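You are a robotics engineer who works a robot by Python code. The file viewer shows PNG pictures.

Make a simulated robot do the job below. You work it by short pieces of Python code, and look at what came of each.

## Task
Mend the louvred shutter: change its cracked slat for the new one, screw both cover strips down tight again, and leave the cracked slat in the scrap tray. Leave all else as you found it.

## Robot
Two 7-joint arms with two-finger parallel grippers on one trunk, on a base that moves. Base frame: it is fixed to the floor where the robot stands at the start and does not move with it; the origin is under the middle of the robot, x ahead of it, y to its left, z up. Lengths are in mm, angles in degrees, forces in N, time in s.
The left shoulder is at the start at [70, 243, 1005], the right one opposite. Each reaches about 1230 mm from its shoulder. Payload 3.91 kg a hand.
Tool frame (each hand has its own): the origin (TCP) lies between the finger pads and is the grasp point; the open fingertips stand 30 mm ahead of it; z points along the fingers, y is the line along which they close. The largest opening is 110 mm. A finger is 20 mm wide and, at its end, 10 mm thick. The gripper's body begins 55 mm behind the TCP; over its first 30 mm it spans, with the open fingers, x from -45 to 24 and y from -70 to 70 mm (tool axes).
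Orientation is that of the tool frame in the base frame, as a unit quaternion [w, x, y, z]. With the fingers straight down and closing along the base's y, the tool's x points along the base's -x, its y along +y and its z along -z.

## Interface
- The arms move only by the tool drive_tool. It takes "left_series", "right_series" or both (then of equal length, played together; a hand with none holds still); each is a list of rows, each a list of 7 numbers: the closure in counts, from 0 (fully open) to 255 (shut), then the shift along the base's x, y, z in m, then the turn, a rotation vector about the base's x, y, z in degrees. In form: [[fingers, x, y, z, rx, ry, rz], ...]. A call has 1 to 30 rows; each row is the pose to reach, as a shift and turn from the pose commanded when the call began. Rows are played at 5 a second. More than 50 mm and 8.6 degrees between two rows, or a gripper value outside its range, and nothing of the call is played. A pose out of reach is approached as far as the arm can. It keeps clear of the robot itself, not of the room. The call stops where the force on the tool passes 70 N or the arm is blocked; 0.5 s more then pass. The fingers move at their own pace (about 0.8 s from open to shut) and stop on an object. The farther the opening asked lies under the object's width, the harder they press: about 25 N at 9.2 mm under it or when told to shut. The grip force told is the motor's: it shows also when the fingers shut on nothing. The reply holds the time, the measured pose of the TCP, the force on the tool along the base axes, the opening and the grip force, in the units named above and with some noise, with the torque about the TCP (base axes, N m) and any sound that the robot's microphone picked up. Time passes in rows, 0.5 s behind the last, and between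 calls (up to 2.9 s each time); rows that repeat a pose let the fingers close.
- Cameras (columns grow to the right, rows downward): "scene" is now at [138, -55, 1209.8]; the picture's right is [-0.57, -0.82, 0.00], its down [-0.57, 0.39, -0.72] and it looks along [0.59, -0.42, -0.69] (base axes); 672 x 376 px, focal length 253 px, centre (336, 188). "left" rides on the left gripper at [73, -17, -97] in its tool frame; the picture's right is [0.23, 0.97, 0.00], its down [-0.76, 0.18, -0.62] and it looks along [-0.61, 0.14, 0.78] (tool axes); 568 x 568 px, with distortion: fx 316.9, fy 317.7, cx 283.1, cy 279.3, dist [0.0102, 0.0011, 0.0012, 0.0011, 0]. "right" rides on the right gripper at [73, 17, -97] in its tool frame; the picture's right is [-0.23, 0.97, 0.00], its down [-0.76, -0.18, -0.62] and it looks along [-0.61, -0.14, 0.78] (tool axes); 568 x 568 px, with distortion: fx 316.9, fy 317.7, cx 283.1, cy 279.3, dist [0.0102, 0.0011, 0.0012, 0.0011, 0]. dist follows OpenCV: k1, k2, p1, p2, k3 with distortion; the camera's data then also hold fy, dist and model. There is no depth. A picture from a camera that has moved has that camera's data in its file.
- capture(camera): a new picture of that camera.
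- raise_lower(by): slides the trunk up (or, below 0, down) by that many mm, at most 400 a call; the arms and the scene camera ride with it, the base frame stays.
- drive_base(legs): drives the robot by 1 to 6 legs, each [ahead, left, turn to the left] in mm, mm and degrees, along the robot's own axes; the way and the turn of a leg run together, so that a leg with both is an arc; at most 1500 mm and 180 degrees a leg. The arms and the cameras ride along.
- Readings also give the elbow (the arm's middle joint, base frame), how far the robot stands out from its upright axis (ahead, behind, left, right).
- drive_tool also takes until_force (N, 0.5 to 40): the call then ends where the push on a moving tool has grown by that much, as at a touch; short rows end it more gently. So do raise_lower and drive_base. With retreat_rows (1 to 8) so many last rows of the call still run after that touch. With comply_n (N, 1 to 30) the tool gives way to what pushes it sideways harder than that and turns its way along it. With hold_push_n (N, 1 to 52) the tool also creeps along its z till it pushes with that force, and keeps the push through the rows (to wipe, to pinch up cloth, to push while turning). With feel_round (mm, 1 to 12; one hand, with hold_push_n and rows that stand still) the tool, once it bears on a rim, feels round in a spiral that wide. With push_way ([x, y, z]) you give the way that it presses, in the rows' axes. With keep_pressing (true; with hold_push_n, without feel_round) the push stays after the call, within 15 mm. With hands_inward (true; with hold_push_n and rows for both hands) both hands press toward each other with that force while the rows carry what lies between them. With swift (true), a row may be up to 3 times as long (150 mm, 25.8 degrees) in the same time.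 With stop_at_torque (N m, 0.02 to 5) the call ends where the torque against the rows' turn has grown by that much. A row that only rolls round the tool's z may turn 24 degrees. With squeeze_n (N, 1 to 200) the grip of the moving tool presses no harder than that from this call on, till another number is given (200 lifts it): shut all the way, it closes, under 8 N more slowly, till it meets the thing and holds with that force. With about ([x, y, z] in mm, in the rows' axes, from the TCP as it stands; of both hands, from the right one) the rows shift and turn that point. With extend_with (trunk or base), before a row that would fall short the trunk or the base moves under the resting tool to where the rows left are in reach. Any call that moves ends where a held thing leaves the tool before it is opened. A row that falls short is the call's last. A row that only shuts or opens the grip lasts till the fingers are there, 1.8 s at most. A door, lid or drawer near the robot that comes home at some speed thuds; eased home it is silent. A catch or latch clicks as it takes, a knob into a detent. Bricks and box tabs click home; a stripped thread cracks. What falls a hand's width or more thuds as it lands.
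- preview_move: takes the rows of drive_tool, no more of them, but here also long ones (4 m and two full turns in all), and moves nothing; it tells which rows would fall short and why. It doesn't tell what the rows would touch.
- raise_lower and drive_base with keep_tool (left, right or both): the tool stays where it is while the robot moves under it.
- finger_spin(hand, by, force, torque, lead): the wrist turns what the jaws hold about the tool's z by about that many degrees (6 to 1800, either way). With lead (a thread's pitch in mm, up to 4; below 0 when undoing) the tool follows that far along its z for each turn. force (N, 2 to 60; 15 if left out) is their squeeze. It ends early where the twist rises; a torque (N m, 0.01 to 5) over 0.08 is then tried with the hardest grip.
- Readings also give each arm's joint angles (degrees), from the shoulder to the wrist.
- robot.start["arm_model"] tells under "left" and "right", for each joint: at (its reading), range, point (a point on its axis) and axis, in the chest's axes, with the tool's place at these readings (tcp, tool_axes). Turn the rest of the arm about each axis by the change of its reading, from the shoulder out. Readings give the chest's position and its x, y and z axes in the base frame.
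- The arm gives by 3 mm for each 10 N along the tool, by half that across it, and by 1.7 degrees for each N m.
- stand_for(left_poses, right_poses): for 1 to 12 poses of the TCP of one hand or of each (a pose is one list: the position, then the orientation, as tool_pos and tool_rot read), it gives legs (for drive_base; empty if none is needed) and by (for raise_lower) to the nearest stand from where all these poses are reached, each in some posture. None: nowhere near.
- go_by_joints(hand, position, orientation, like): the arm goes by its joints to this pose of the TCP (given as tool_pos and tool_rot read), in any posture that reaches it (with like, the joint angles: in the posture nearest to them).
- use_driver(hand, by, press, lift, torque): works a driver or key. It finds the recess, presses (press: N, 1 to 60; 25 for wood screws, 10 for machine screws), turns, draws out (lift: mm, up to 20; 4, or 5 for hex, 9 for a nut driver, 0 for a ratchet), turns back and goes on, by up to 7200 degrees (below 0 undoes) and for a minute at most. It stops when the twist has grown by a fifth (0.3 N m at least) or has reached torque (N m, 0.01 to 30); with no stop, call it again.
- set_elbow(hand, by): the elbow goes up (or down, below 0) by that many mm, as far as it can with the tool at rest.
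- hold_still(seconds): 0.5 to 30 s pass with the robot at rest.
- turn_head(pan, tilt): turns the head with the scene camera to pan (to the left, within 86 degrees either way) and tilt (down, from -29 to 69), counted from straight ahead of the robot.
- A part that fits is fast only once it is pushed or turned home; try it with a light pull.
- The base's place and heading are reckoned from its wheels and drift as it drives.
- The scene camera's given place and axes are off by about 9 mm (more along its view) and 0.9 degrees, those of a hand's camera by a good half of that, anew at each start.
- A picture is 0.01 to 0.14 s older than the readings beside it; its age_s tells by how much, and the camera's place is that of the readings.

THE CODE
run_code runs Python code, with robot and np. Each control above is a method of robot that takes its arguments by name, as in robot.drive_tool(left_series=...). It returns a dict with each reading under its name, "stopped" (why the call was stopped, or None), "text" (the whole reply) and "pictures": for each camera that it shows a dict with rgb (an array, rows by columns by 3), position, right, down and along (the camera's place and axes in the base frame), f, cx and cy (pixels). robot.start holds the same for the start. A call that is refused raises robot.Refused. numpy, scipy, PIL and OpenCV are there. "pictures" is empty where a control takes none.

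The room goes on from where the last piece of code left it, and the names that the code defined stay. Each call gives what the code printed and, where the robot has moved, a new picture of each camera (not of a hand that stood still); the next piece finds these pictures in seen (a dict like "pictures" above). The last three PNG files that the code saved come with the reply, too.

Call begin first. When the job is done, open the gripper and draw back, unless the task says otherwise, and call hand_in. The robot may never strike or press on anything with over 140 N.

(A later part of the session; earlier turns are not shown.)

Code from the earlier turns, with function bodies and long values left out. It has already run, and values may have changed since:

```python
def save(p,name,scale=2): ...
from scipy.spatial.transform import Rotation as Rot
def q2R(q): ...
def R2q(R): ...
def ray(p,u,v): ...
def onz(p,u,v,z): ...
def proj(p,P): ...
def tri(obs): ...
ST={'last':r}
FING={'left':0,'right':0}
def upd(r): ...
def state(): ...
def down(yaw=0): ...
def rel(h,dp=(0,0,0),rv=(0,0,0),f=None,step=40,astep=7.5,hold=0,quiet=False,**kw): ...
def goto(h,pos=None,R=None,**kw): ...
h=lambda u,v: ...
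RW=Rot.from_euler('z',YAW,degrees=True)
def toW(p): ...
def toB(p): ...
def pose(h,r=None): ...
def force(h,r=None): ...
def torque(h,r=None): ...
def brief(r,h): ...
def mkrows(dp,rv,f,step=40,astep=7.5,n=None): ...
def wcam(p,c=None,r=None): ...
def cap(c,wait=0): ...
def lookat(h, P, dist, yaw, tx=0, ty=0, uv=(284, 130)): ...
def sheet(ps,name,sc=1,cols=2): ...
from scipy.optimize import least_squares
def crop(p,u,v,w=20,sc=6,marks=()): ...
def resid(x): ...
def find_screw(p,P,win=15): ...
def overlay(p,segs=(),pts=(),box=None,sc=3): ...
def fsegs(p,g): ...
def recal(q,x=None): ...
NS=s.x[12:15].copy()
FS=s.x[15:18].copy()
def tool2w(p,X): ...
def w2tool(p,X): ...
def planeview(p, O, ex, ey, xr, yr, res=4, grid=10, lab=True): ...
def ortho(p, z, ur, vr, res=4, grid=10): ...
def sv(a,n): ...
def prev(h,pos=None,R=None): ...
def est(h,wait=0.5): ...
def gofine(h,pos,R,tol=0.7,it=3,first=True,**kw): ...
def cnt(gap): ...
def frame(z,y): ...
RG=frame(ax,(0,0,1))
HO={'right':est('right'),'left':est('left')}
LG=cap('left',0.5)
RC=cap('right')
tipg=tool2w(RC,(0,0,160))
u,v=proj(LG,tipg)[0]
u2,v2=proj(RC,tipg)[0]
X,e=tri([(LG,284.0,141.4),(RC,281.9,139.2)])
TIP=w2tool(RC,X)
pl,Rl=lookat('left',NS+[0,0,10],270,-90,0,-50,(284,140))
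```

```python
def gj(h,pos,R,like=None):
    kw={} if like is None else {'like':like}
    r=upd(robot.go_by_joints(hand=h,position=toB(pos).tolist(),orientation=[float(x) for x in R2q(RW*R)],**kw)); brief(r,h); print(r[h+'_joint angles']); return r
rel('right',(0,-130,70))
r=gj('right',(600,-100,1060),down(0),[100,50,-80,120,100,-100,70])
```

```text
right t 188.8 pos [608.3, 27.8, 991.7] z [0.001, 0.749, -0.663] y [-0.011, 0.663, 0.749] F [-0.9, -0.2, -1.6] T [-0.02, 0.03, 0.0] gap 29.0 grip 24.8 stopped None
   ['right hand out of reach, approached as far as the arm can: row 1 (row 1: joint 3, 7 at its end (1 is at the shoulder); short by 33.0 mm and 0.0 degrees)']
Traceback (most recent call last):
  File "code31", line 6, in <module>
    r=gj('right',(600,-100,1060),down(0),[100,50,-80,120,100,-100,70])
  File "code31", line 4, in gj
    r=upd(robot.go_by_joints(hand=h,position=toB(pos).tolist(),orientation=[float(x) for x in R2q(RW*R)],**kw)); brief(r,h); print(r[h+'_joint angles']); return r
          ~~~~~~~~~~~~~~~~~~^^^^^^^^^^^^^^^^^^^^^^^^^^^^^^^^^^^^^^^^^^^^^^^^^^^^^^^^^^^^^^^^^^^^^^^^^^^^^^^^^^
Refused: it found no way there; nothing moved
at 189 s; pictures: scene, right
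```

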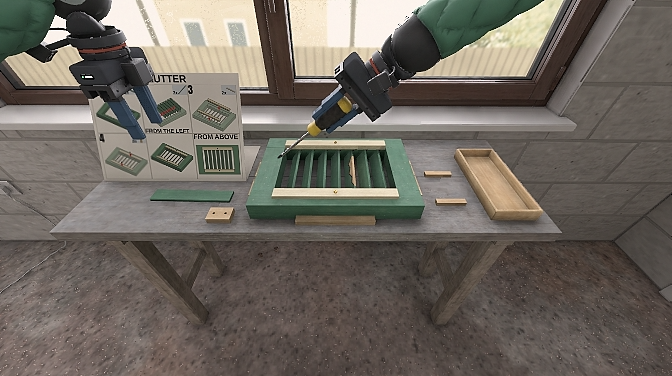

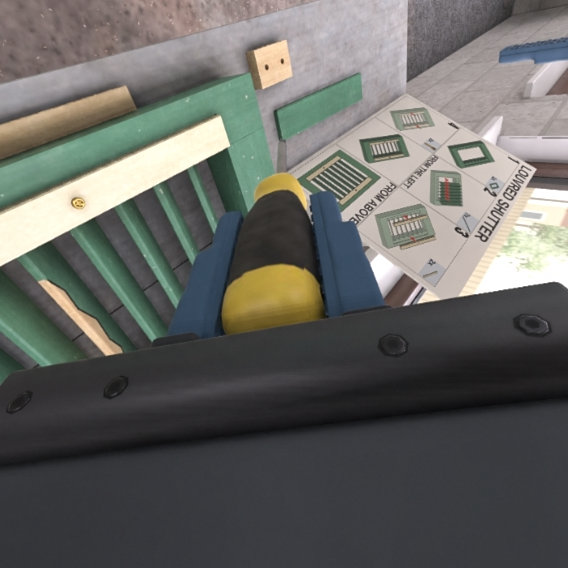

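```python
AM=robot.start['arm_model']
def fk(h,q,r=None):
    r=r or ST['last']; m=AM[h]
    R=Rot.identity(); t=np.zeros(3); pts=[]
    for i in range(7):
        pt=np.array(m['point'][i]); a=np.array(m['axis'][i]); a/=np.linalg.norm(a)
        pts.append(R.apply(pt)+t)
        Ri=Rot.from_rotvec(a*np.radians(q[i]-m['at'][i]))
        t=t+R.apply(pt-Ri.apply(pt)); R=R*Ri
    P=R.apply(m['tcp'])+t; Rt=R*Rot.from_matrix(np.array(m['tool_axes']).T)
    C=Rot.from_matrix(np.array(r['chest axes']).T); c=np.array(r['chest position'])
    return toW(C.apply(P)+c), RW.inv()*C*Rt, [toW(C.apply(x)+c) for x in pts]
state(); q=ST['last']['right_joint angles']; print(q)
P,R,pts=fk('right',q); print(P,pose('right')[0],(R*pose('right')[1].inv()).as_rotvec(degrees=True)); print(np.round(pts))
r=upd(robot.set_elbow(hand='right',by=-300)); brief(r,'right'); print(r['right_joint angles'],r['right_elbow'])
```

```text
[150.5, 23.4, -147.0, 124.2, 28.4, 25.7, 171.9]
[597.236  29.46  997.819] [608.275  27.522 991.6  ] [-0.072 -0.484 -0.048]
[[  71. -148.  996.]
 [  71. -235.  996.]
 [ 145. -299. 1126.]
 [ 346. -428. 1422.]
 [ 447. -328. 1340.]
 [ 596. -113. 1124.]
 [ 596.  -71. 1087.]]
right t 189.8 pos [608.2, 27.6, 991.6] z [0.001, 0.749, -0.663] y [-0.011, 0.663, 0.749] F [-0.9, -0.0, -1.0] T [-0.04, 0.05, 0.01] gap 29.0 grip 24.8 stopped None
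   ['right hand out of reach, approached as far as the arm can: row 1']
[150.5, 23.4, -147.0, 124.2, 28.4, 25.7, 171.9] [171.0, -377.9, 1418.9]
at 190 s; pictures: scene
```

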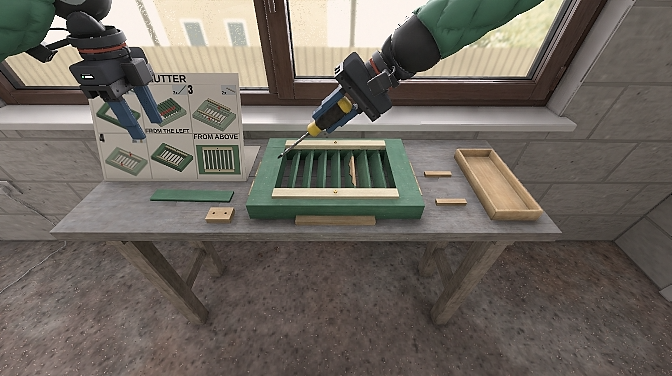

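```python
def ik(h,pos,R,q0,w=0.05):
    q0=np.array(q0,float); rg=np.array(AM[h]['range'])
    def f(q):
        P,Rq,_=fk(h,q); return np.r_[P-pos,(Rq*R.inv()).as_rotvec(degrees=True)*5,(q-q0)*w]
    return least_squares(f,np.clip(q0,rg[:,0]+1,rg[:,1]-1),bounds=(rg[:,0],rg[:,1])).x
q0=np.array(ST['last']['right_joint angles'])
q1=ik('right',np.array([620,-60,1050.]),down(0),[100,50,-80,120,100,-100,70]); print(q1)
for a_ in np.linspace(0,1,11):
    q=q0+(q1-q0)*a_; P,R,pts=fk('right',q); print(round(a_,1),q.round(),P.round(),(P+R.apply(TIP)).round(),pts[3].round())
```

```text
[ 104.516   37.443  -78.948  114.597  109.39  -102.618   80.747]
0.0 [ 150.   23. -147.  124.   28.   26.  172.] [597.  30. 998.] [598. 151. 892.] [ 346. -428. 1422.]
0.1 [ 146.   25. -140.  123.   36.   13.  163.] [ 628.   70. 1012.] [655. 198. 918.] [ 375. -437. 1397.]
0.2 [ 141.   26. -133.  122.   45.    0.  154.] [ 656.   94. 1025.] [707. 222. 941.] [ 402. -447. 1370.]
0.3 [ 137.   28. -127.  121.   53.  -13.  145.] [ 679.  105. 1035.] [752. 223. 954.] [ 425. -456. 1342.]
0.4 [ 132.   29. -120.  120.   61.  -26.  135.] [ 695.  103. 1040.] [783. 207. 953.] [ 446. -466. 1312.]
0.5 [ 128.   30. -113.  119.   69.  -38.  126.] [ 703.   91. 1040.] [798. 177. 942.] [ 464. -477. 1281.]
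0.6 [ 123.   32. -106.  118.   77.  -51.  117.] [ 702.   72. 1037.] [793. 139. 922.] [ 479. -487. 1250.]
0.7 [118.  33. -99. 117.  85. -64. 108.] [ 690.   47. 1033.] [769.  96. 902.] [ 491. -498. 1217.]
0.8 [114.  35. -93. 117.  93. -77.  99.] [ 670.   16. 1033.] [728.  48. 886.] [ 499. -509. 1185.]
0.9 [109.  36. -86. 116. 101. -90.  90.] [ 646.  -19. 1038.] [676.  -3. 881.] [ 505. -521. 1152.]
1.0 [ 105.   37.  -79.  115.  109. -103.   81.] [ 620.  -60. 1050.] [620. -59. 889.] [ 508. -532. 1119.]
at 190 s; pictures: none, as the robot has not moved
```

```python
goto('left',(540,470,1000),down(-90),quiet=True)
WP=[]; qp=q0
for a_ in [0.33,0.66,1.0]:
    q=q0+(q1-q0)*a_; P,R,_=fk('right',q); tgt=np.array([610,10-70*a_,1020+30*a_])
    def f(x):
        qq=np.r_[x,q[4:]]; return np.r_[fk('right',qq)[0]-tgt,(x-q[:4])*0.1]
    qq=np.r_[least_squares(f,q[:4]).x,q[4:]]
    P,R,_=fk('right',qq); WP.append((P,R,qq))
    for b_ in [0.33,0.66,1]:
        Pm,Rm,_=fk('right',qp+(qq-qp)*b_); print(a_,Pm.round(),(Pm+Rm.apply(TIP)).round())
    qp=qq
for P,R,qq in WP:
    r=gj('right',P,R,qq.tolist())
    if r['stopped']: break
```

```text
0.33 [ 605.   34. 1015.] [634. 165. 926.]
0.33 [ 611.   19. 1027.] [667. 147. 947.]
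0.33 [ 610.  -13. 1030.] [688. 102. 950.]
0.66 [ 621.  -12. 1035.] [712.  87. 946.]
0.66 [ 621.  -20. 1038.] [715.  60. 934.]
0.66 [ 610.  -36. 1040.] [697.  23. 918.]
1.0 [ 620.  -41. 1037.] [689.  -4. 896.]
1.0 [ 618.  -48. 1040.] [657. -31. 884.]
1.0 [ 610.  -60. 1050.] [611. -60. 889.]
right t 192.9 pos [609.9, -13.9, 1031.3] z [0.483, 0.717, -0.503] y [0.018, 0.566, 0.824] F [-0.1, -0.7, -0.5] T [-0.02, 0.03, 0.04] gap 29.0 grip 24.6 stopped None
[142.4, 43.5, -129.6, 135.4, 55.1, -17.2, 142.4]
right t 195.1 pos [610.2, -36.4, 1040.4] z [0.542, 0.366, -0.756] y [0.147, 0.845, 0.514] F [-0.3, -0.3, -0.7] T [0.01, 0.01, 0.01] gap 29.0 grip 25.0 stopped None
[122.6, 46.1, -99.1, 133.1, 81.2, -61.8, 112.6]
right t 197.0 pos [609.1, -59.7, 1051.1] z [0.008, -0.009, -1.0] y [-0.017, 1.0, -0.009] F [-0.2, -0.4, -0.6] T [-0.03, -0.01, 0.03] gap 29.0 grip 24.9 stopped None
[106.2, 37.6, -79.1, 117.1, 110.3, -102.4, 82.0]
at 197 s; pictures: scene, right, left
```

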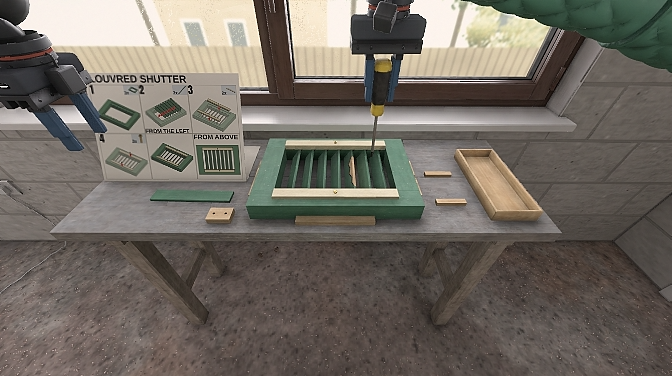

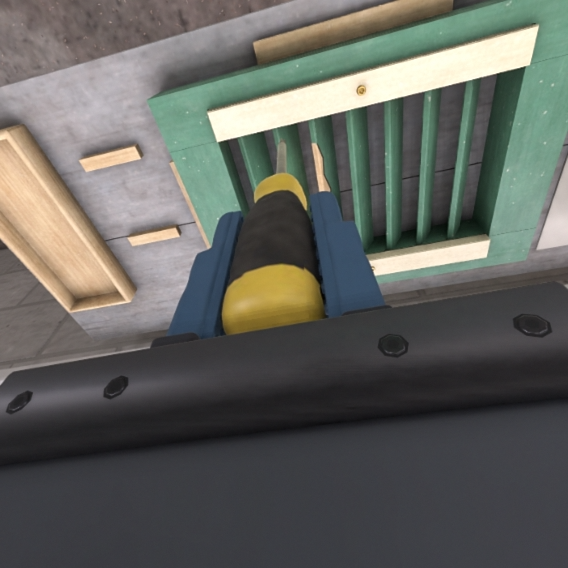

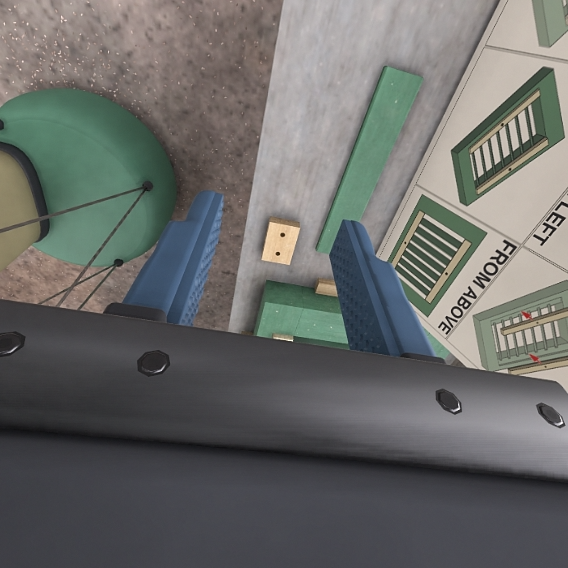

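```python
RD=down(40)
p=gofine('right',NS+[0,0,14]-RD.apply(TIP),RD,it=2)
FING['left']=0
pl,Rl=lookat('left',NS+[0,0,10],270,-90,0,-30,(284,215)); print(pl,pl+Rl.apply([73,-17,-97]))
goto('left',pl+[0,60,30],Rl,quiet=True); goto('left',pl,Rl); print(ST['last']['left_joint angles'])
def both(P,w=25,sc=14,name='a.png',marks=None):
    L=cap('left',0.5); R_=cap('right'); out=[]
    for p in (L,R_):
        u,v=proj(p,P)[0]; ms=[tuple(proj(p,M)[0]) for M in (marks(R_) if marks else [P])]
        out.append(crop(p,u,v,w,sc,ms)); print(p['cam'],'crop origin',int(u-w),int(v-w),'sc',sc,np.round(ms,1).tolist())
    sv(np.hstack(out),name); return L,R_
L,R_=both(NS+[0,0,6],marks=lambda R_:[NS,tool2w(R_,TIP)])
```

```text
right at [613.3, 19.1, 954.0] err [-0.6, 0.6, 0.6] [-0.35, -0.09, 0.01] F [-0.0, -1.0, -1.2] gap 29.0
[600.85  133.165 889.296] [583.85  244.884 936.801]
left t 203.1 pos [601.7, 135.1, 889.3] z [0.002, -0.5, -0.866] y [1.0, 0.002, 0.001] F [-0.8, 0.0, 0.1] T [-0.01, 0.02, 0.0] gap 110.1 grip 0.0 stopped None
[87.8, 57.3, -80.6, 128.1, 103.5, -68.3, -20.7]
left crop origin 252 180 sc 14 [[278.5, 199.8], [277.6, 213.1]]
right crop origin 256 110 sc 14 [[281.3, 133.3], [281.9, 139.1]]
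at 204 s; pictures: scene, right, left, a.png
```

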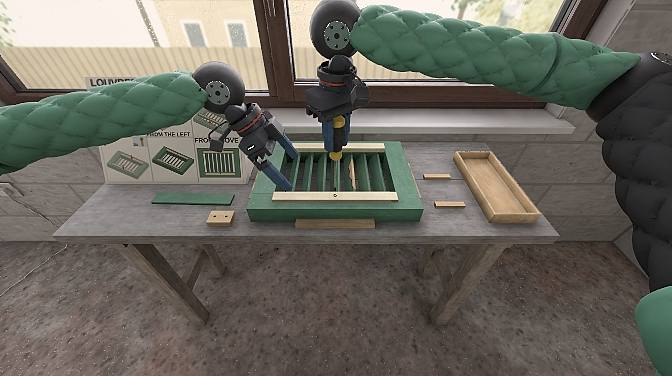

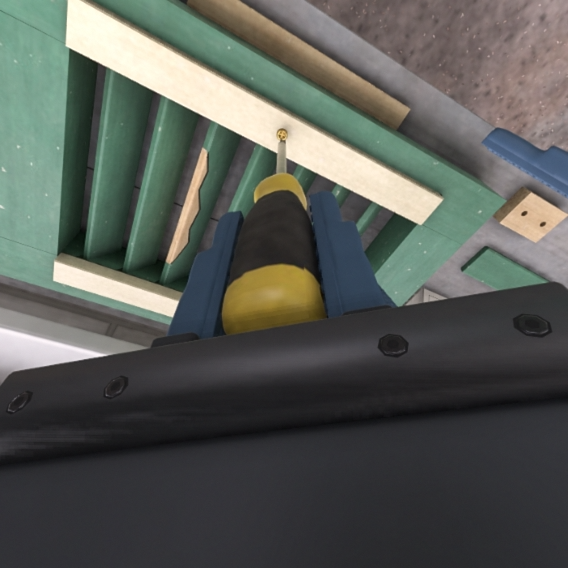

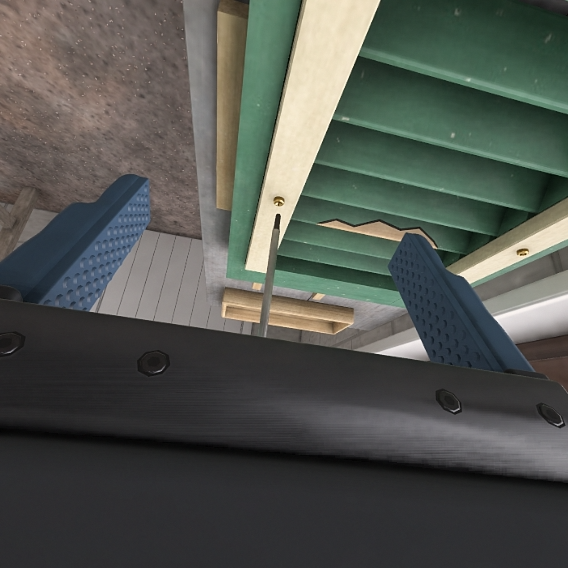

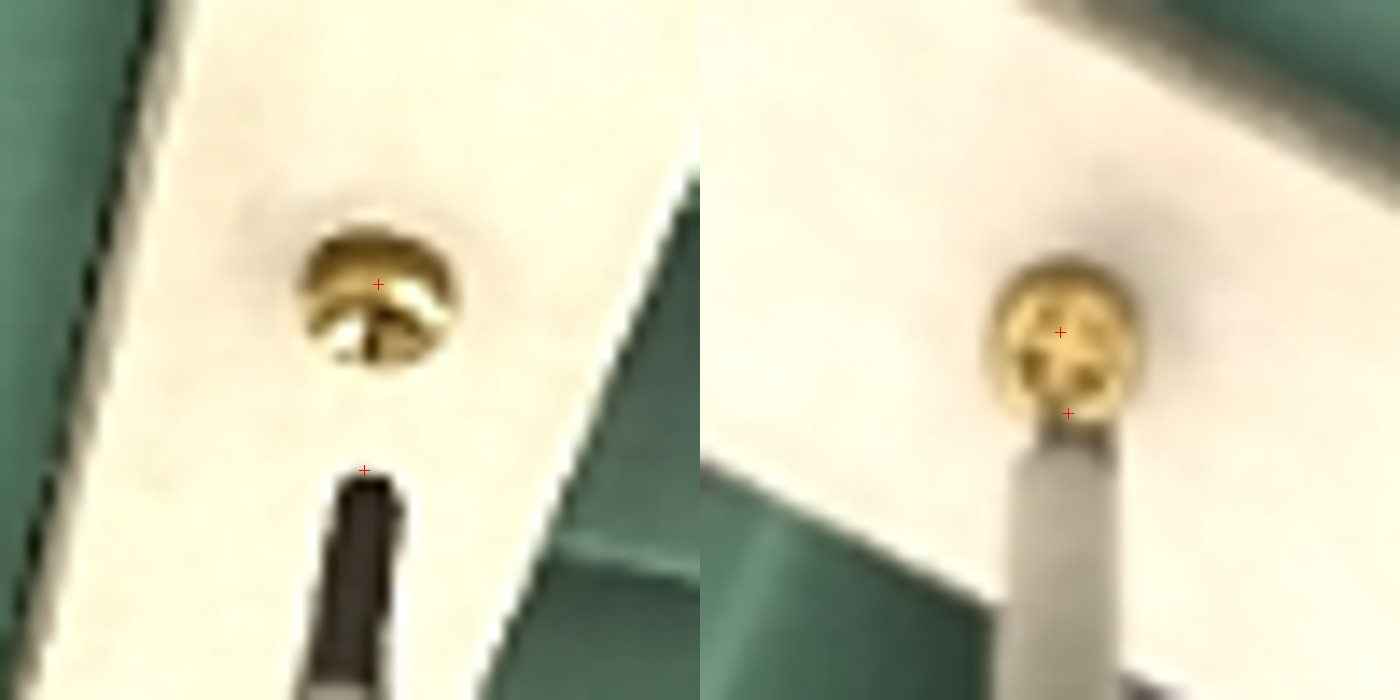

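```python
sc_=tri([(L,252+378/14-0.5,180+298/14-0.5),(R_,256+(1065-700)/14-0.5,110+340/14-0.5)]); tp=tri([(L,252+367/14-0.5,180+474/14-0.5),(R_,281.9,139.2)]); print(sc_,tp)
d=sc_[0]-tp[0]
rel('right',(d[0],d[1],-5))
rel('left',(0,25,0),quiet=True)
r=upd(robot.use_driver(hand='right',by=-720,press=22,lift=4)); brief(r,'right'); print(r['right_joint angles'])
L,R_=both(NS+[0,0,6],marks=lambda R_:[NS,tool2w(R_,TIP)])
```

```text
(array([612.151,  20.631, 780.608]), [0.04, 0.04]) (array([612.792,  21.146, 793.131]), [0.06, 0.06])
right t 204.0 pos [612.0, 18.8, 948.2] z [-0.001, 0.006, -1.0] y [-0.643, 0.766, 0.006] F [0.3, 0.2, -0.9] T [-0.01, -0.01, -0.03] gap 29.0 grip 24.9 stopped None
right t 264.7 pos [613.2, 18.8, 949.2] z [-0.001, 0.009, -1.0] y [0.678, -0.735, -0.007] F [-0.7, -0.5, -1.6] T [0.0, -0.03, -0.01] gap 29.0 grip 25.3 stopped None
   ['turned: -383.0']
[90.3, 28.8, -73.6, 117.6, 97.6, -104.0, -132.7]
left crop origin 247 196 sc 14 [[273.3, 216.3], [274.3, 225.8]]
right crop origin 255 115 sc 14 [[280.2, 138.0], [281.9, 139.1]]
at 265 s; pictures: scene, right, left, a.png
```

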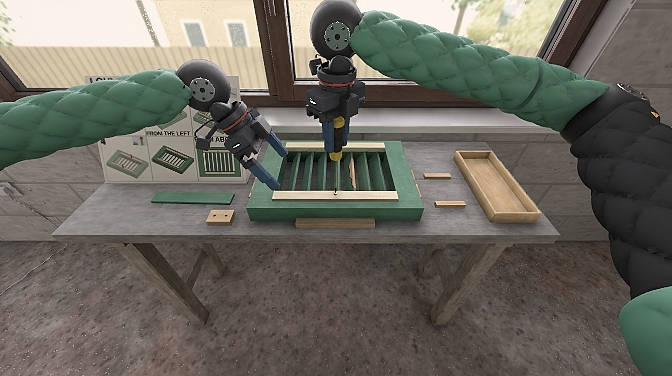

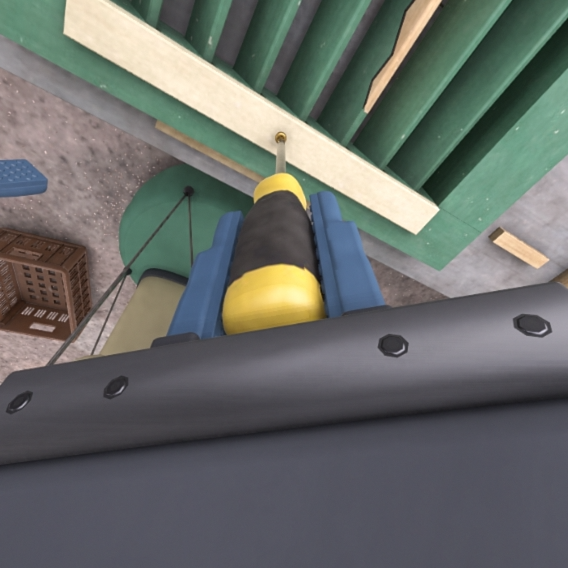

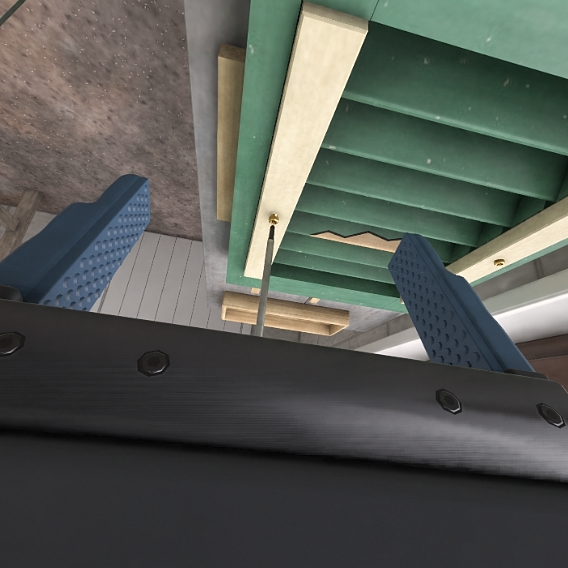

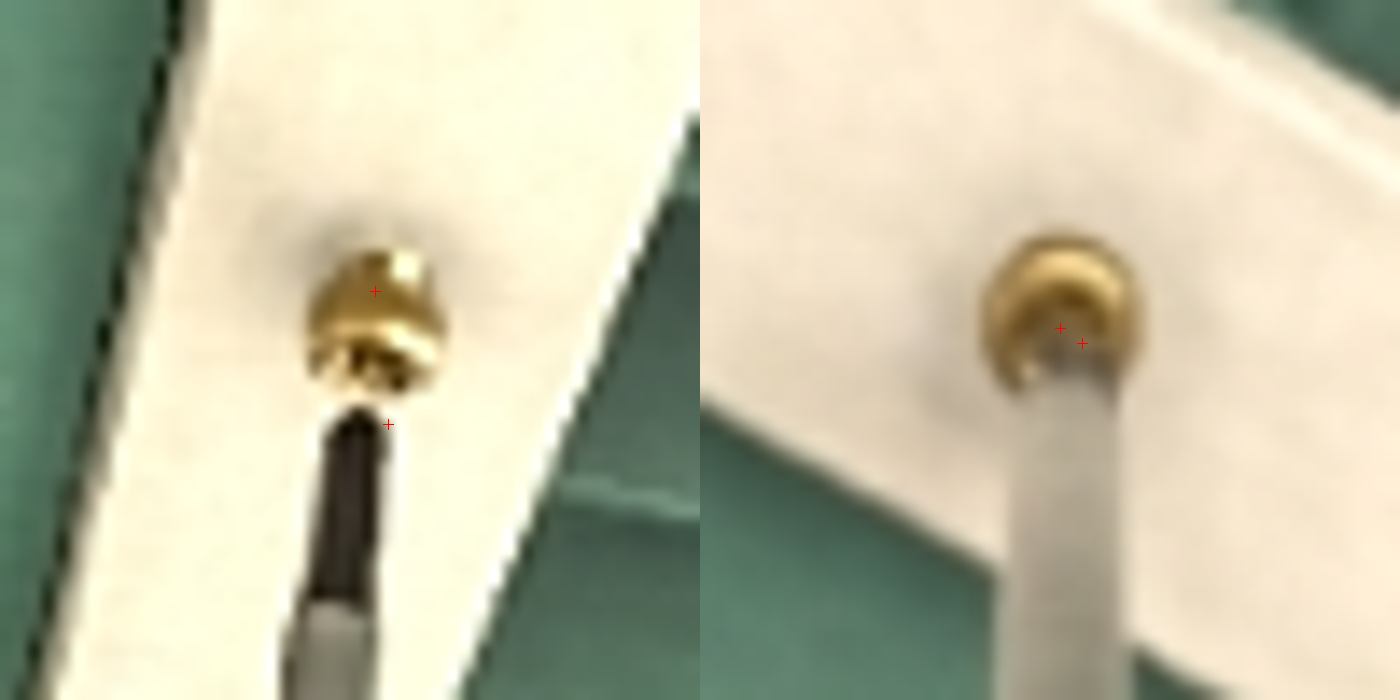

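```python
rel('right',(0,0,2),quiet=True)
r=upd(robot.use_driver(hand='right',by=-1440,press=20,lift=4)); brief(r,'right'); print(r['right_joint angles'])
L,R_=both(NS+[0,0,6],marks=lambda R_:[NS,NS+[0,0,5],NS+[0,0,10],tool2w(R_,TIP)])
```

```text
right t 317.0 pos [611.2, 20.0, 952.4] z [0.003, 0.007, -1.0] y [0.73, -0.684, -0.003] F [-0.5, 0.0, -0.5] T [-0.0, -0.02, 0.01] gap 29.0 grip 25.2 stopped None
   ['turned: -181.0']
[88.5, 28.1, -71.1, 117.7, 96.7, -106.1, -136.5]
left crop origin 247 196 sc 14 [[273.3, 216.3], [272.7, 221.0], [272.0, 225.7], [272.6, 227.6]]
right crop origin 257 113 sc 14 [[282.3, 136.2], [282.3, 137.9], [282.2, 139.6], [281.9, 139.1]]
at 318 s; pictures: scene, right, a.png
```

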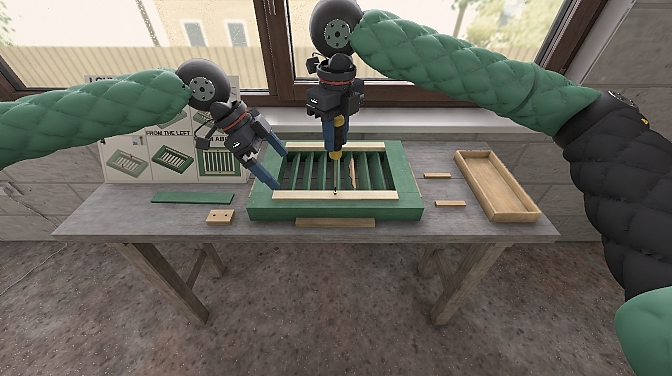

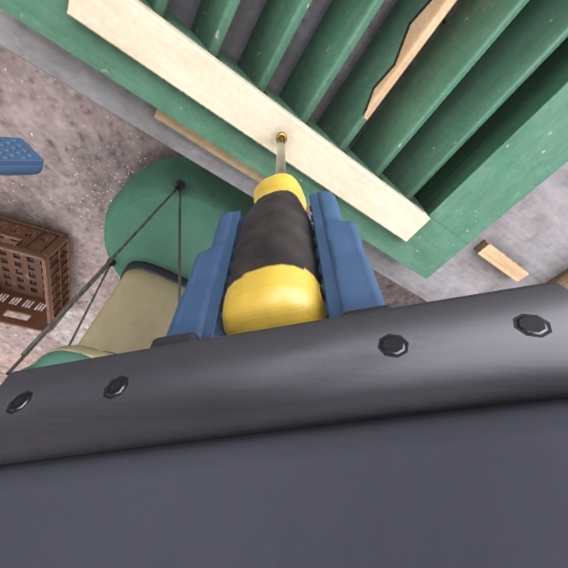

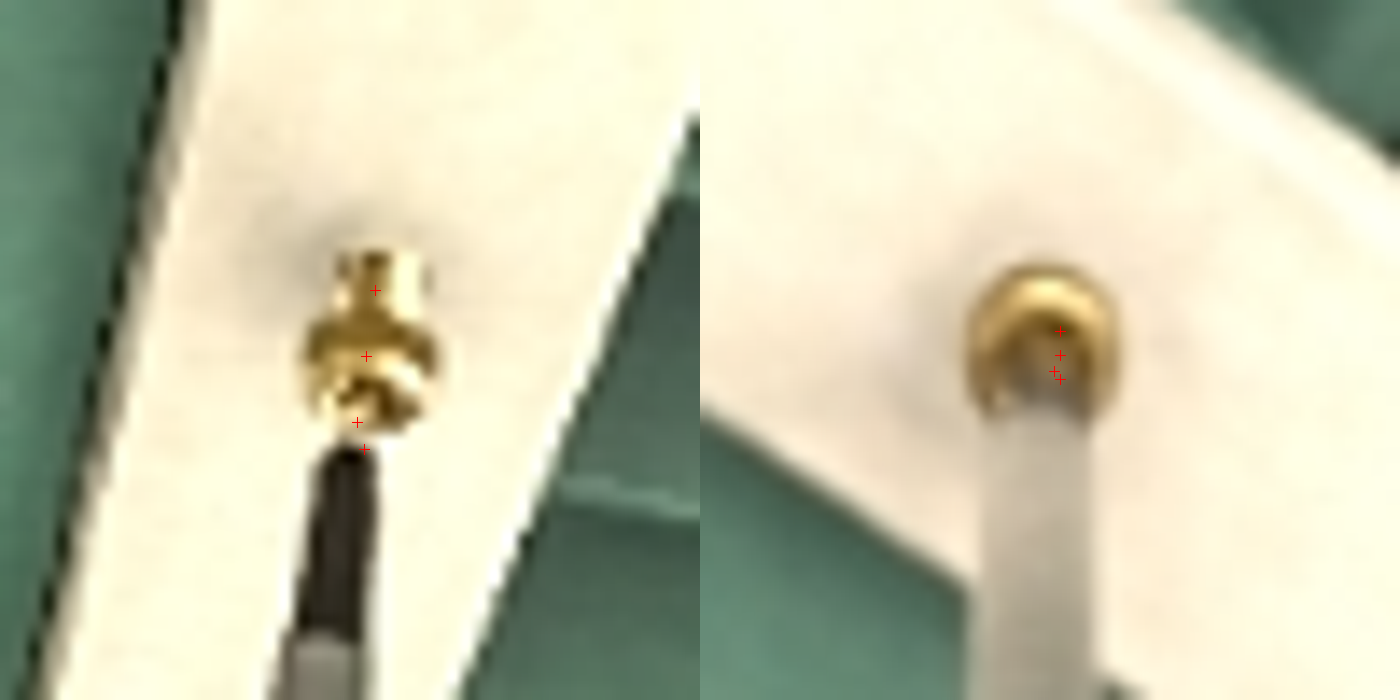

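```python
print(r['text'][-600:])
rel('right',(0,0,30),quiet=True)
goto('right',None,down(130),quiet=True); goto('right',None,down(40),quiet=True)
p=gofine('right',FS+[0,0,40]-RD.apply(TIP),RD,it=1)
p=gofine('right',FS+[0,0,15]-RD.apply(TIP),RD,it=2)
pl,Rl=lookat('left',FS+[0,0,10],290,-40,0,-30,(284,215)); print(pl,pl+Rl.apply([73,-17,-97]),pl+Rl.apply([0,70,-100]),pl+Rl.apply([0,0,-190]))
goto('left',pl,Rl); print(ST['last']['left_joint angles'])
L,R_=both(FS+[0,0,6],marks=lambda R_:[FS,tool2w(R_,TIP)])
```

```text
ool_pos: [579.4, -46.4, 952.4]
right_tool_rot: [-0.002, 0.975, 0.223, 0.003]
right_wrist_force: [-0.5, 0.2, -0.5]
right_torque: [-0.01, -0.02, 0.01]
right_finger_gap: 29.0
right_grasp_force: 25.2
right_joint angles: [88.5, 28.1, -71.1, 117.7, 96.7, -106.1, -136.5]
right_elbow: [366.5, -479.9, 999.6]
trunk travel left (down, up): [-448.0, 492.0]
robot x, y, heading: [2.2, 154.7, -20.8]
stands out: [697.0, 270.0, 777.0, 551.0]
chest position: [16.2, 153.8, 1001.9]
chest axes: [[0.9345, -0.3559, -0.0092], [0.3559, 0.9345, -0.002], [0.0093, -0.0015, 1.0]]
head pan, tilt: [0.0, 42.0]
turned: -181.0
right at [842.8, 21.9, 976.7] err [1.9, -0.7, 2.3] [0.13, -0.07, -0.05] F [-0.2, 0.0, -0.5] gap 29.0
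right at [844.6, 22.3, 953.8] err [0.2, -1.1, 0.2] [0.22, -0.14, -0.09] F [0.0, -0.1, -0.5] gap 29.0
[736.529  94.836 898.626] [640.019 153.625 946.13 ] [743.222 180.598 985.228] [ 663.754  155.901 1063.17 ]
left t 330.8 pos [736.8, 94.6, 899.4] z [0.387, -0.322, -0.864] y [0.64, 0.768, 0.0] F [0.5, -0.1, 0.1] T [0.04, 0.01, 0.0] gap 110.1 grip 0.1 stopped None
[93.3, 47.0, -86.0, 119.3, 77.8, -69.0, 34.9]
left crop origin 254 179 sc 14 [[280.4, 199.0], [279.0, 213.7]]
right crop origin 257 110 sc 14 [[282.1, 133.1], [281.9, 139.1]]
at 331 s; pictures: scene, right, left, a.png
```

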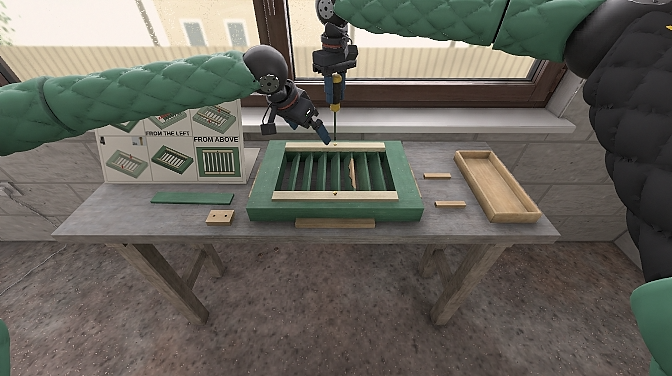

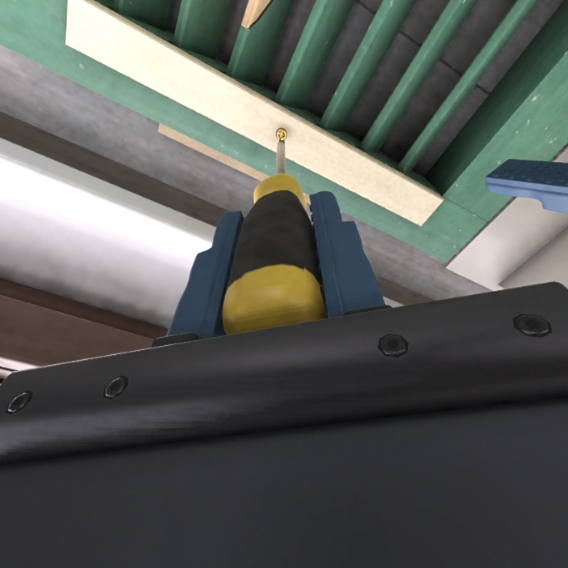

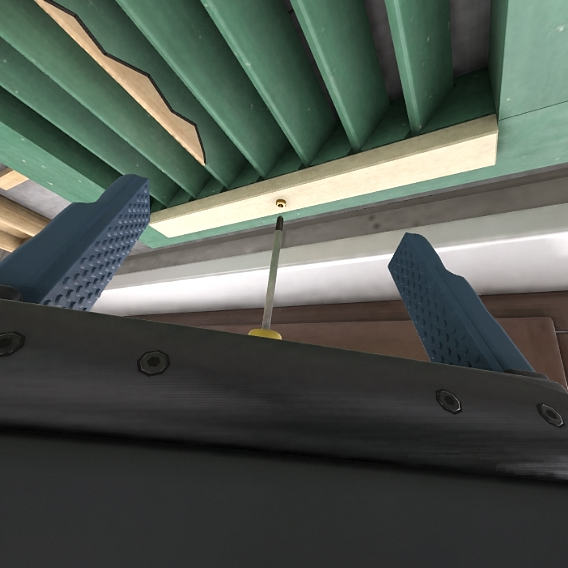

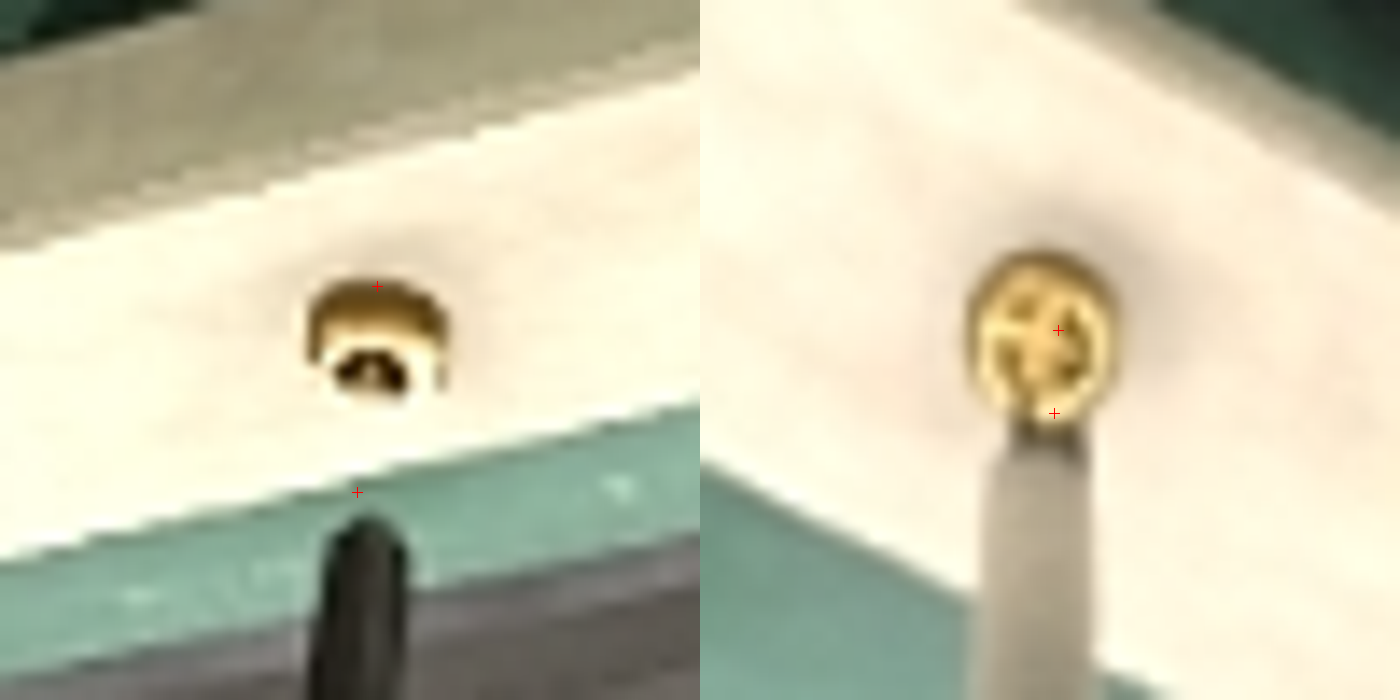

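```python
def cp(o,x,y,sc=14): return (o[0]+(x%700)/sc-0.5,o[1]+y/sc-0.5)
sc_=tri([(L,*cp((254,179),378,340)),(R_,*cp((257,110),1043,336))]); tp=tri([(L,*cp((254,179),368,514)),(R_,281.0,139.2)]); print(sc_,tp)
d=sc_[0]-tp[0]; FS2=sc_[0]
rel('right',(d[0],d[1],-5))
rel('left',(-20,15,0),quiet=True)
r=upd(robot.use_driver(hand='right',by=-1080,press=20,lift=4)); brief(r,'right'); print(r['right_joint angles'])
L,R_=both(FS+[0,0,6],marks=lambda R_:[FS2,FS2+[0,0,5],FS2+[0,0,10],tool2w(R_,TIP)])
```

```text
(array([844.688,  21.422, 781.238]), [0.69, 0.69]) (array([845.549,  21.904, 793.8  ]), [0.64, 0.64])
right t 331.7 pos [843.9, 21.1, 948.3] z [-0.001, -0.005, -1.0] y [-0.644, 0.765, -0.003] F [0.2, 1.1, -1.0] T [0.0, 0.02, -0.05] gap 29.0 grip 24.7 stopped None
right t 392.6 pos [843.3, 21.6, 949.0] z [0.003, 0.003, -1.0] y [0.267, -0.964, -0.002] F [-0.1, 0.3, -1.1] T [0.02, -0.02, -0.01] gap 29.0 grip 25.0 stopped None
   ['turned: -383.0']
[90.7, 21.4, -74.8, 85.9, 88.9, -104.9, -130.8]
left crop origin 251 195 sc 14 [[276.9, 218.5], [276.2, 222.9], [275.6, 227.4], [275.7, 224.6]]
right crop origin 255 113 sc 14 [[281.3, 136.9], [281.2, 138.7], [281.2, 140.5], [281.9, 139.1]]
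at 393 s; pictures: scene, right, left, a.png
```

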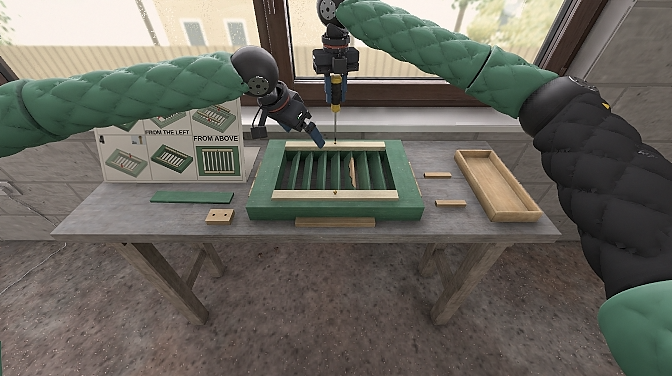

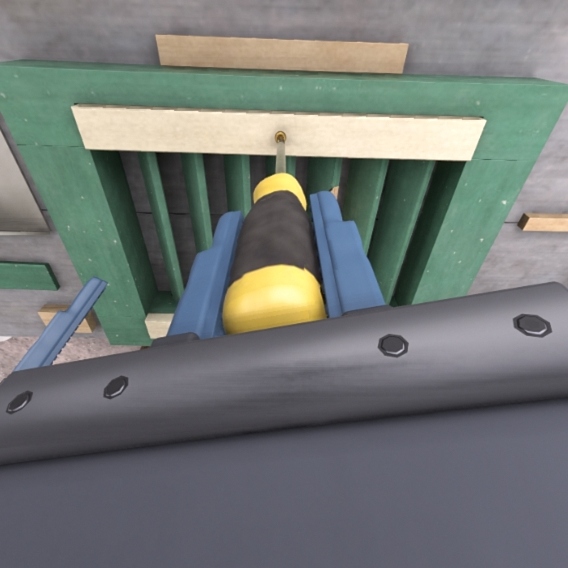

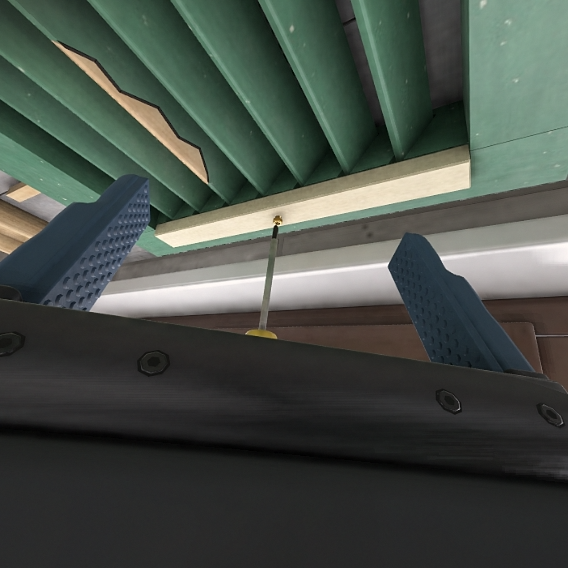

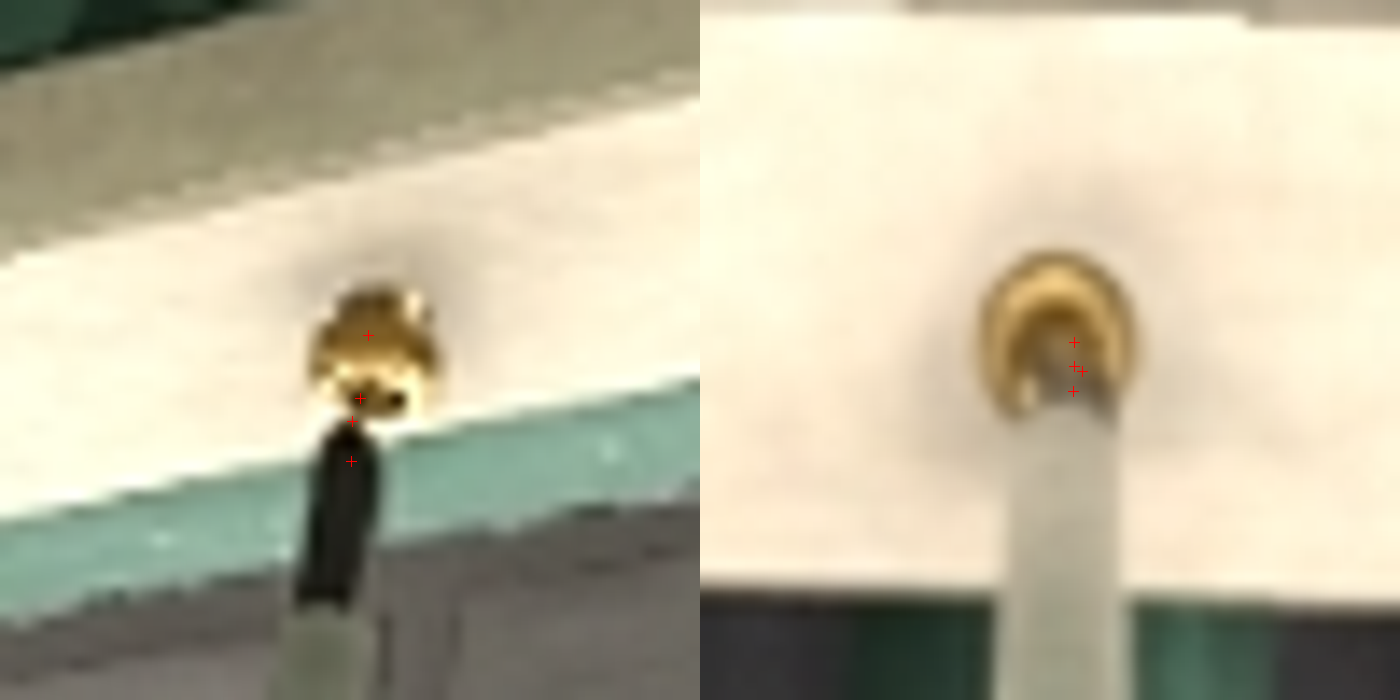

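```python
rel('right',(0,0,2),quiet=True)
r=upd(robot.use_driver(hand='right',by=-1080,press=20,lift=4)); brief(r,'right'); print(r['right_joint angles'])
L,R_=both(FS+[0,0,6],marks=lambda R_:[FS2,FS2+[0,0,5],FS2+[0,0,10],tool2w(R_,TIP)])
```

```text
right t 441.5 pos [844.6, 21.4, 952.2] z [-0.0, -0.006, -1.0] y [0.267, -0.964, 0.006] F [-0.3, -0.1, -1.1] T [0.01, 0.03, -0.02] gap 29.0 grip 25.0 stopped None
   ['turned: -101.0']
[91.8, 20.8, -74.4, 84.9, 89.7, -106.2, -131.1]
left crop origin 251 195 sc 14 [[276.8, 218.5], [276.2, 222.9], [275.6, 227.4], [274.1, 228.3]]
right crop origin 254 112 sc 14 [[279.6, 135.6], [279.6, 137.4], [279.6, 139.1], [281.9, 139.1]]
at 442 s; pictures: scene, a.png
```

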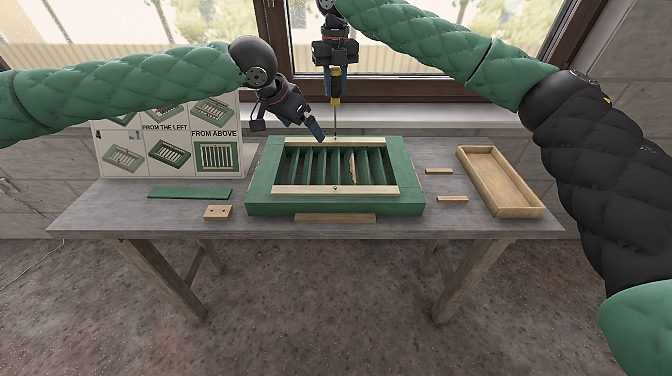

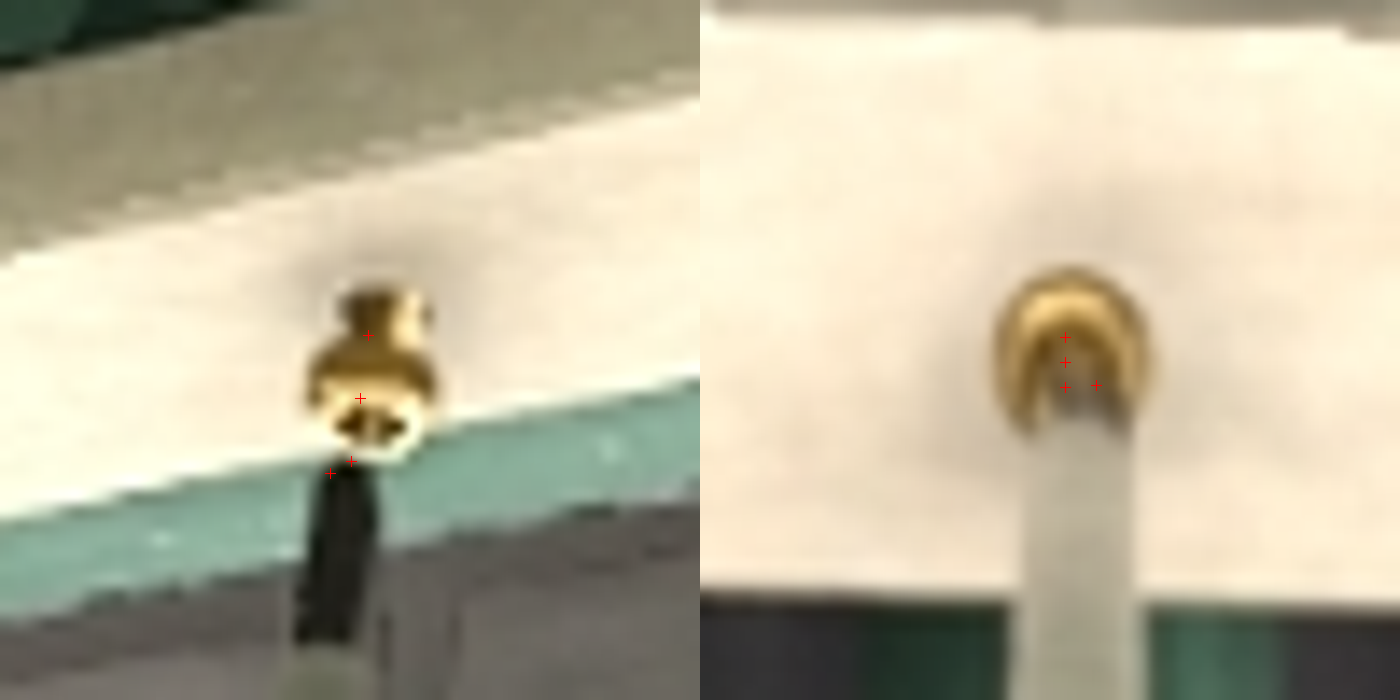

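```python
rel('right',(0,0,50),quiet=True)
goto('right',(750,-150,1030),down(100),quiet=True); goto('right',(650,-280,1030),down(20),quiet=True)
FING['left']=cnt(24)
goto('left',(640,40,880),down(0),quiet=True)
p=gofine('left',(612.2,20.5,825),down(0),it=2)
def look(h,P,z,w=15,res=22,name='a.png',p=None):
    p=p or cap(h,0.5); a=ortho(p,z,(P[0]-w,P[0]+w),(P[1]-w,P[1]+w),res,2); print(h,'tool',p['tool_est'][0].round(2)); 
    if name: sv(a,name)
    return p,a
p,a=look('left',NS,786.5)
```

```text
left at [613.3, 20.7, 825.2] err [-1.1, -0.2, -0.2] [-0.09, -0.31, -0.2] F [0.7, -0.1, -0.1] gap 24.4
left tool [613.34  20.73 825.23]
at 455 s; pictures: scene, right, left, a.png
```

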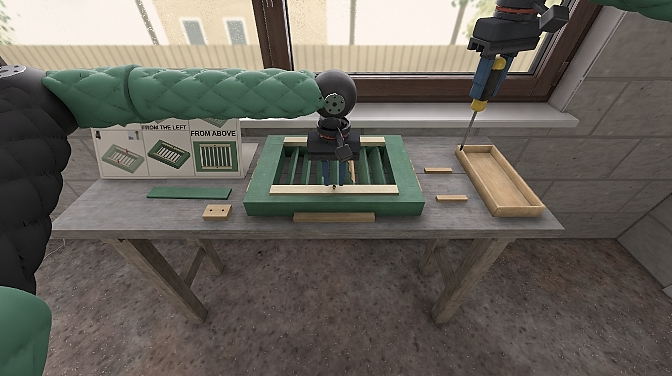

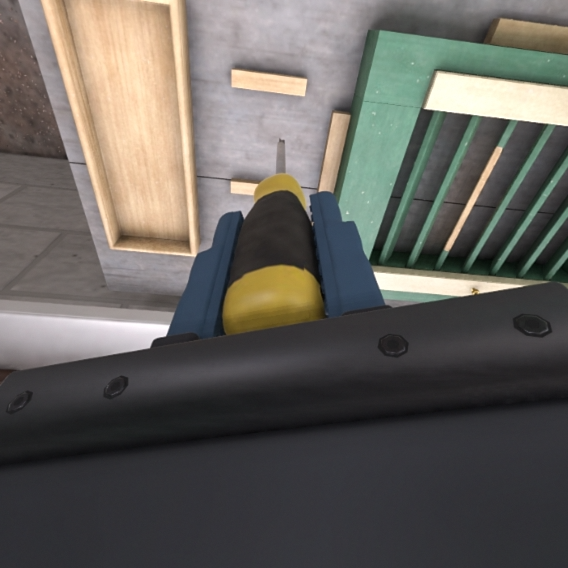

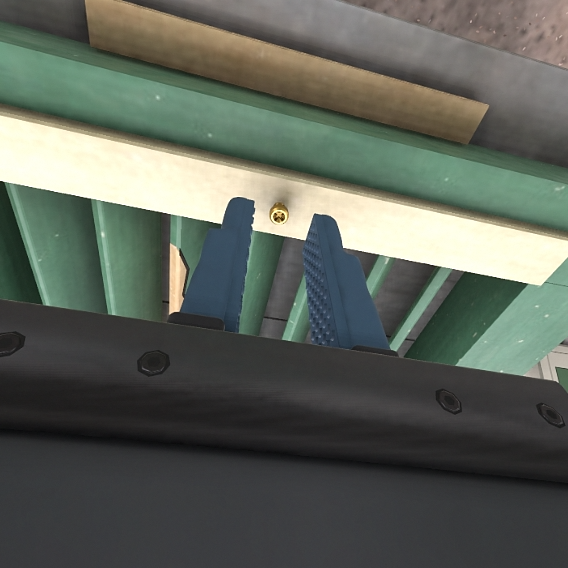

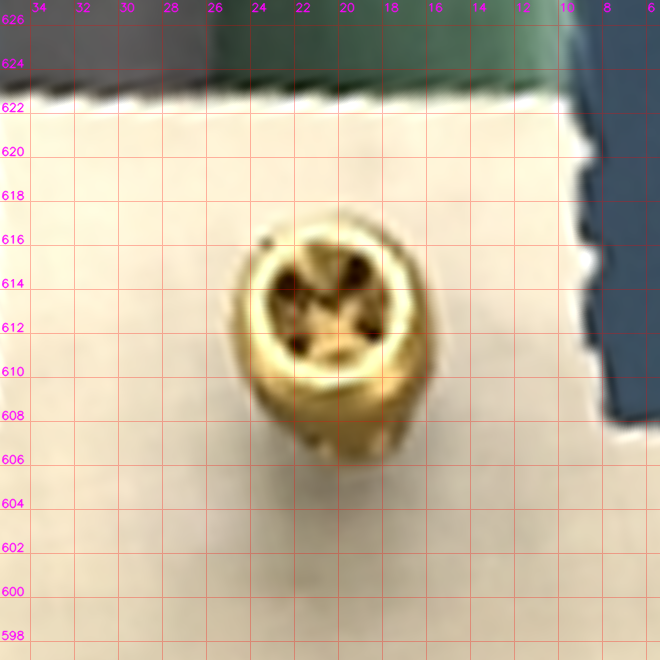

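```python
rel('left',(-0.7,-0.3,-12),step=6,quiet=True)
r=rel('left',(0,0,-9),step=1,until_force=2.5)
t,Re=est('left'); print(t,force('left'))
rel('left',(0,0,1.5),quiet=True)
r=rel('left',f=255,hold=4,squeeze_n=15)
p,a=look('left',NS,786.5); print(force('left'))
```

```text
left t 457.9 pos [612.2, 22.0, 808.2] z [-0.006, -0.001, -1.0] y [-0.004, 1.0, -0.001] F [0.1, -1.0, 0.6] T [-0.04, -0.05, -0.01] gap 24.6 grip 0.5 stopped stopped in row 8 (left hand): the force on the tool changed by as much as was asked; the commanded pose now lies on the row's line, as far along as the tool got
   ["stopped in row 8 (left hand): the force on the tool changed by as much as was asked; the commanded pose now lies on the row's line, as far along as the tool got"]
[612.504  21.91  808.127] [ 0.36  -0.933  1.   ]
left t 460.9 pos [612.2, 20.7, 810.2] z [0.001, -0.004, -1.0] y [-0.002, 1.0, -0.004] F [0.8, -0.4, 0.4] T [0.01, 0.01, -0.01] gap 8.1 grip 15.7 stopped None
left tool [611.58  20.75 810.24]
[ 0.461 -1.751  0.9  ]
at 461 s; pictures: scene, left, a.png
```

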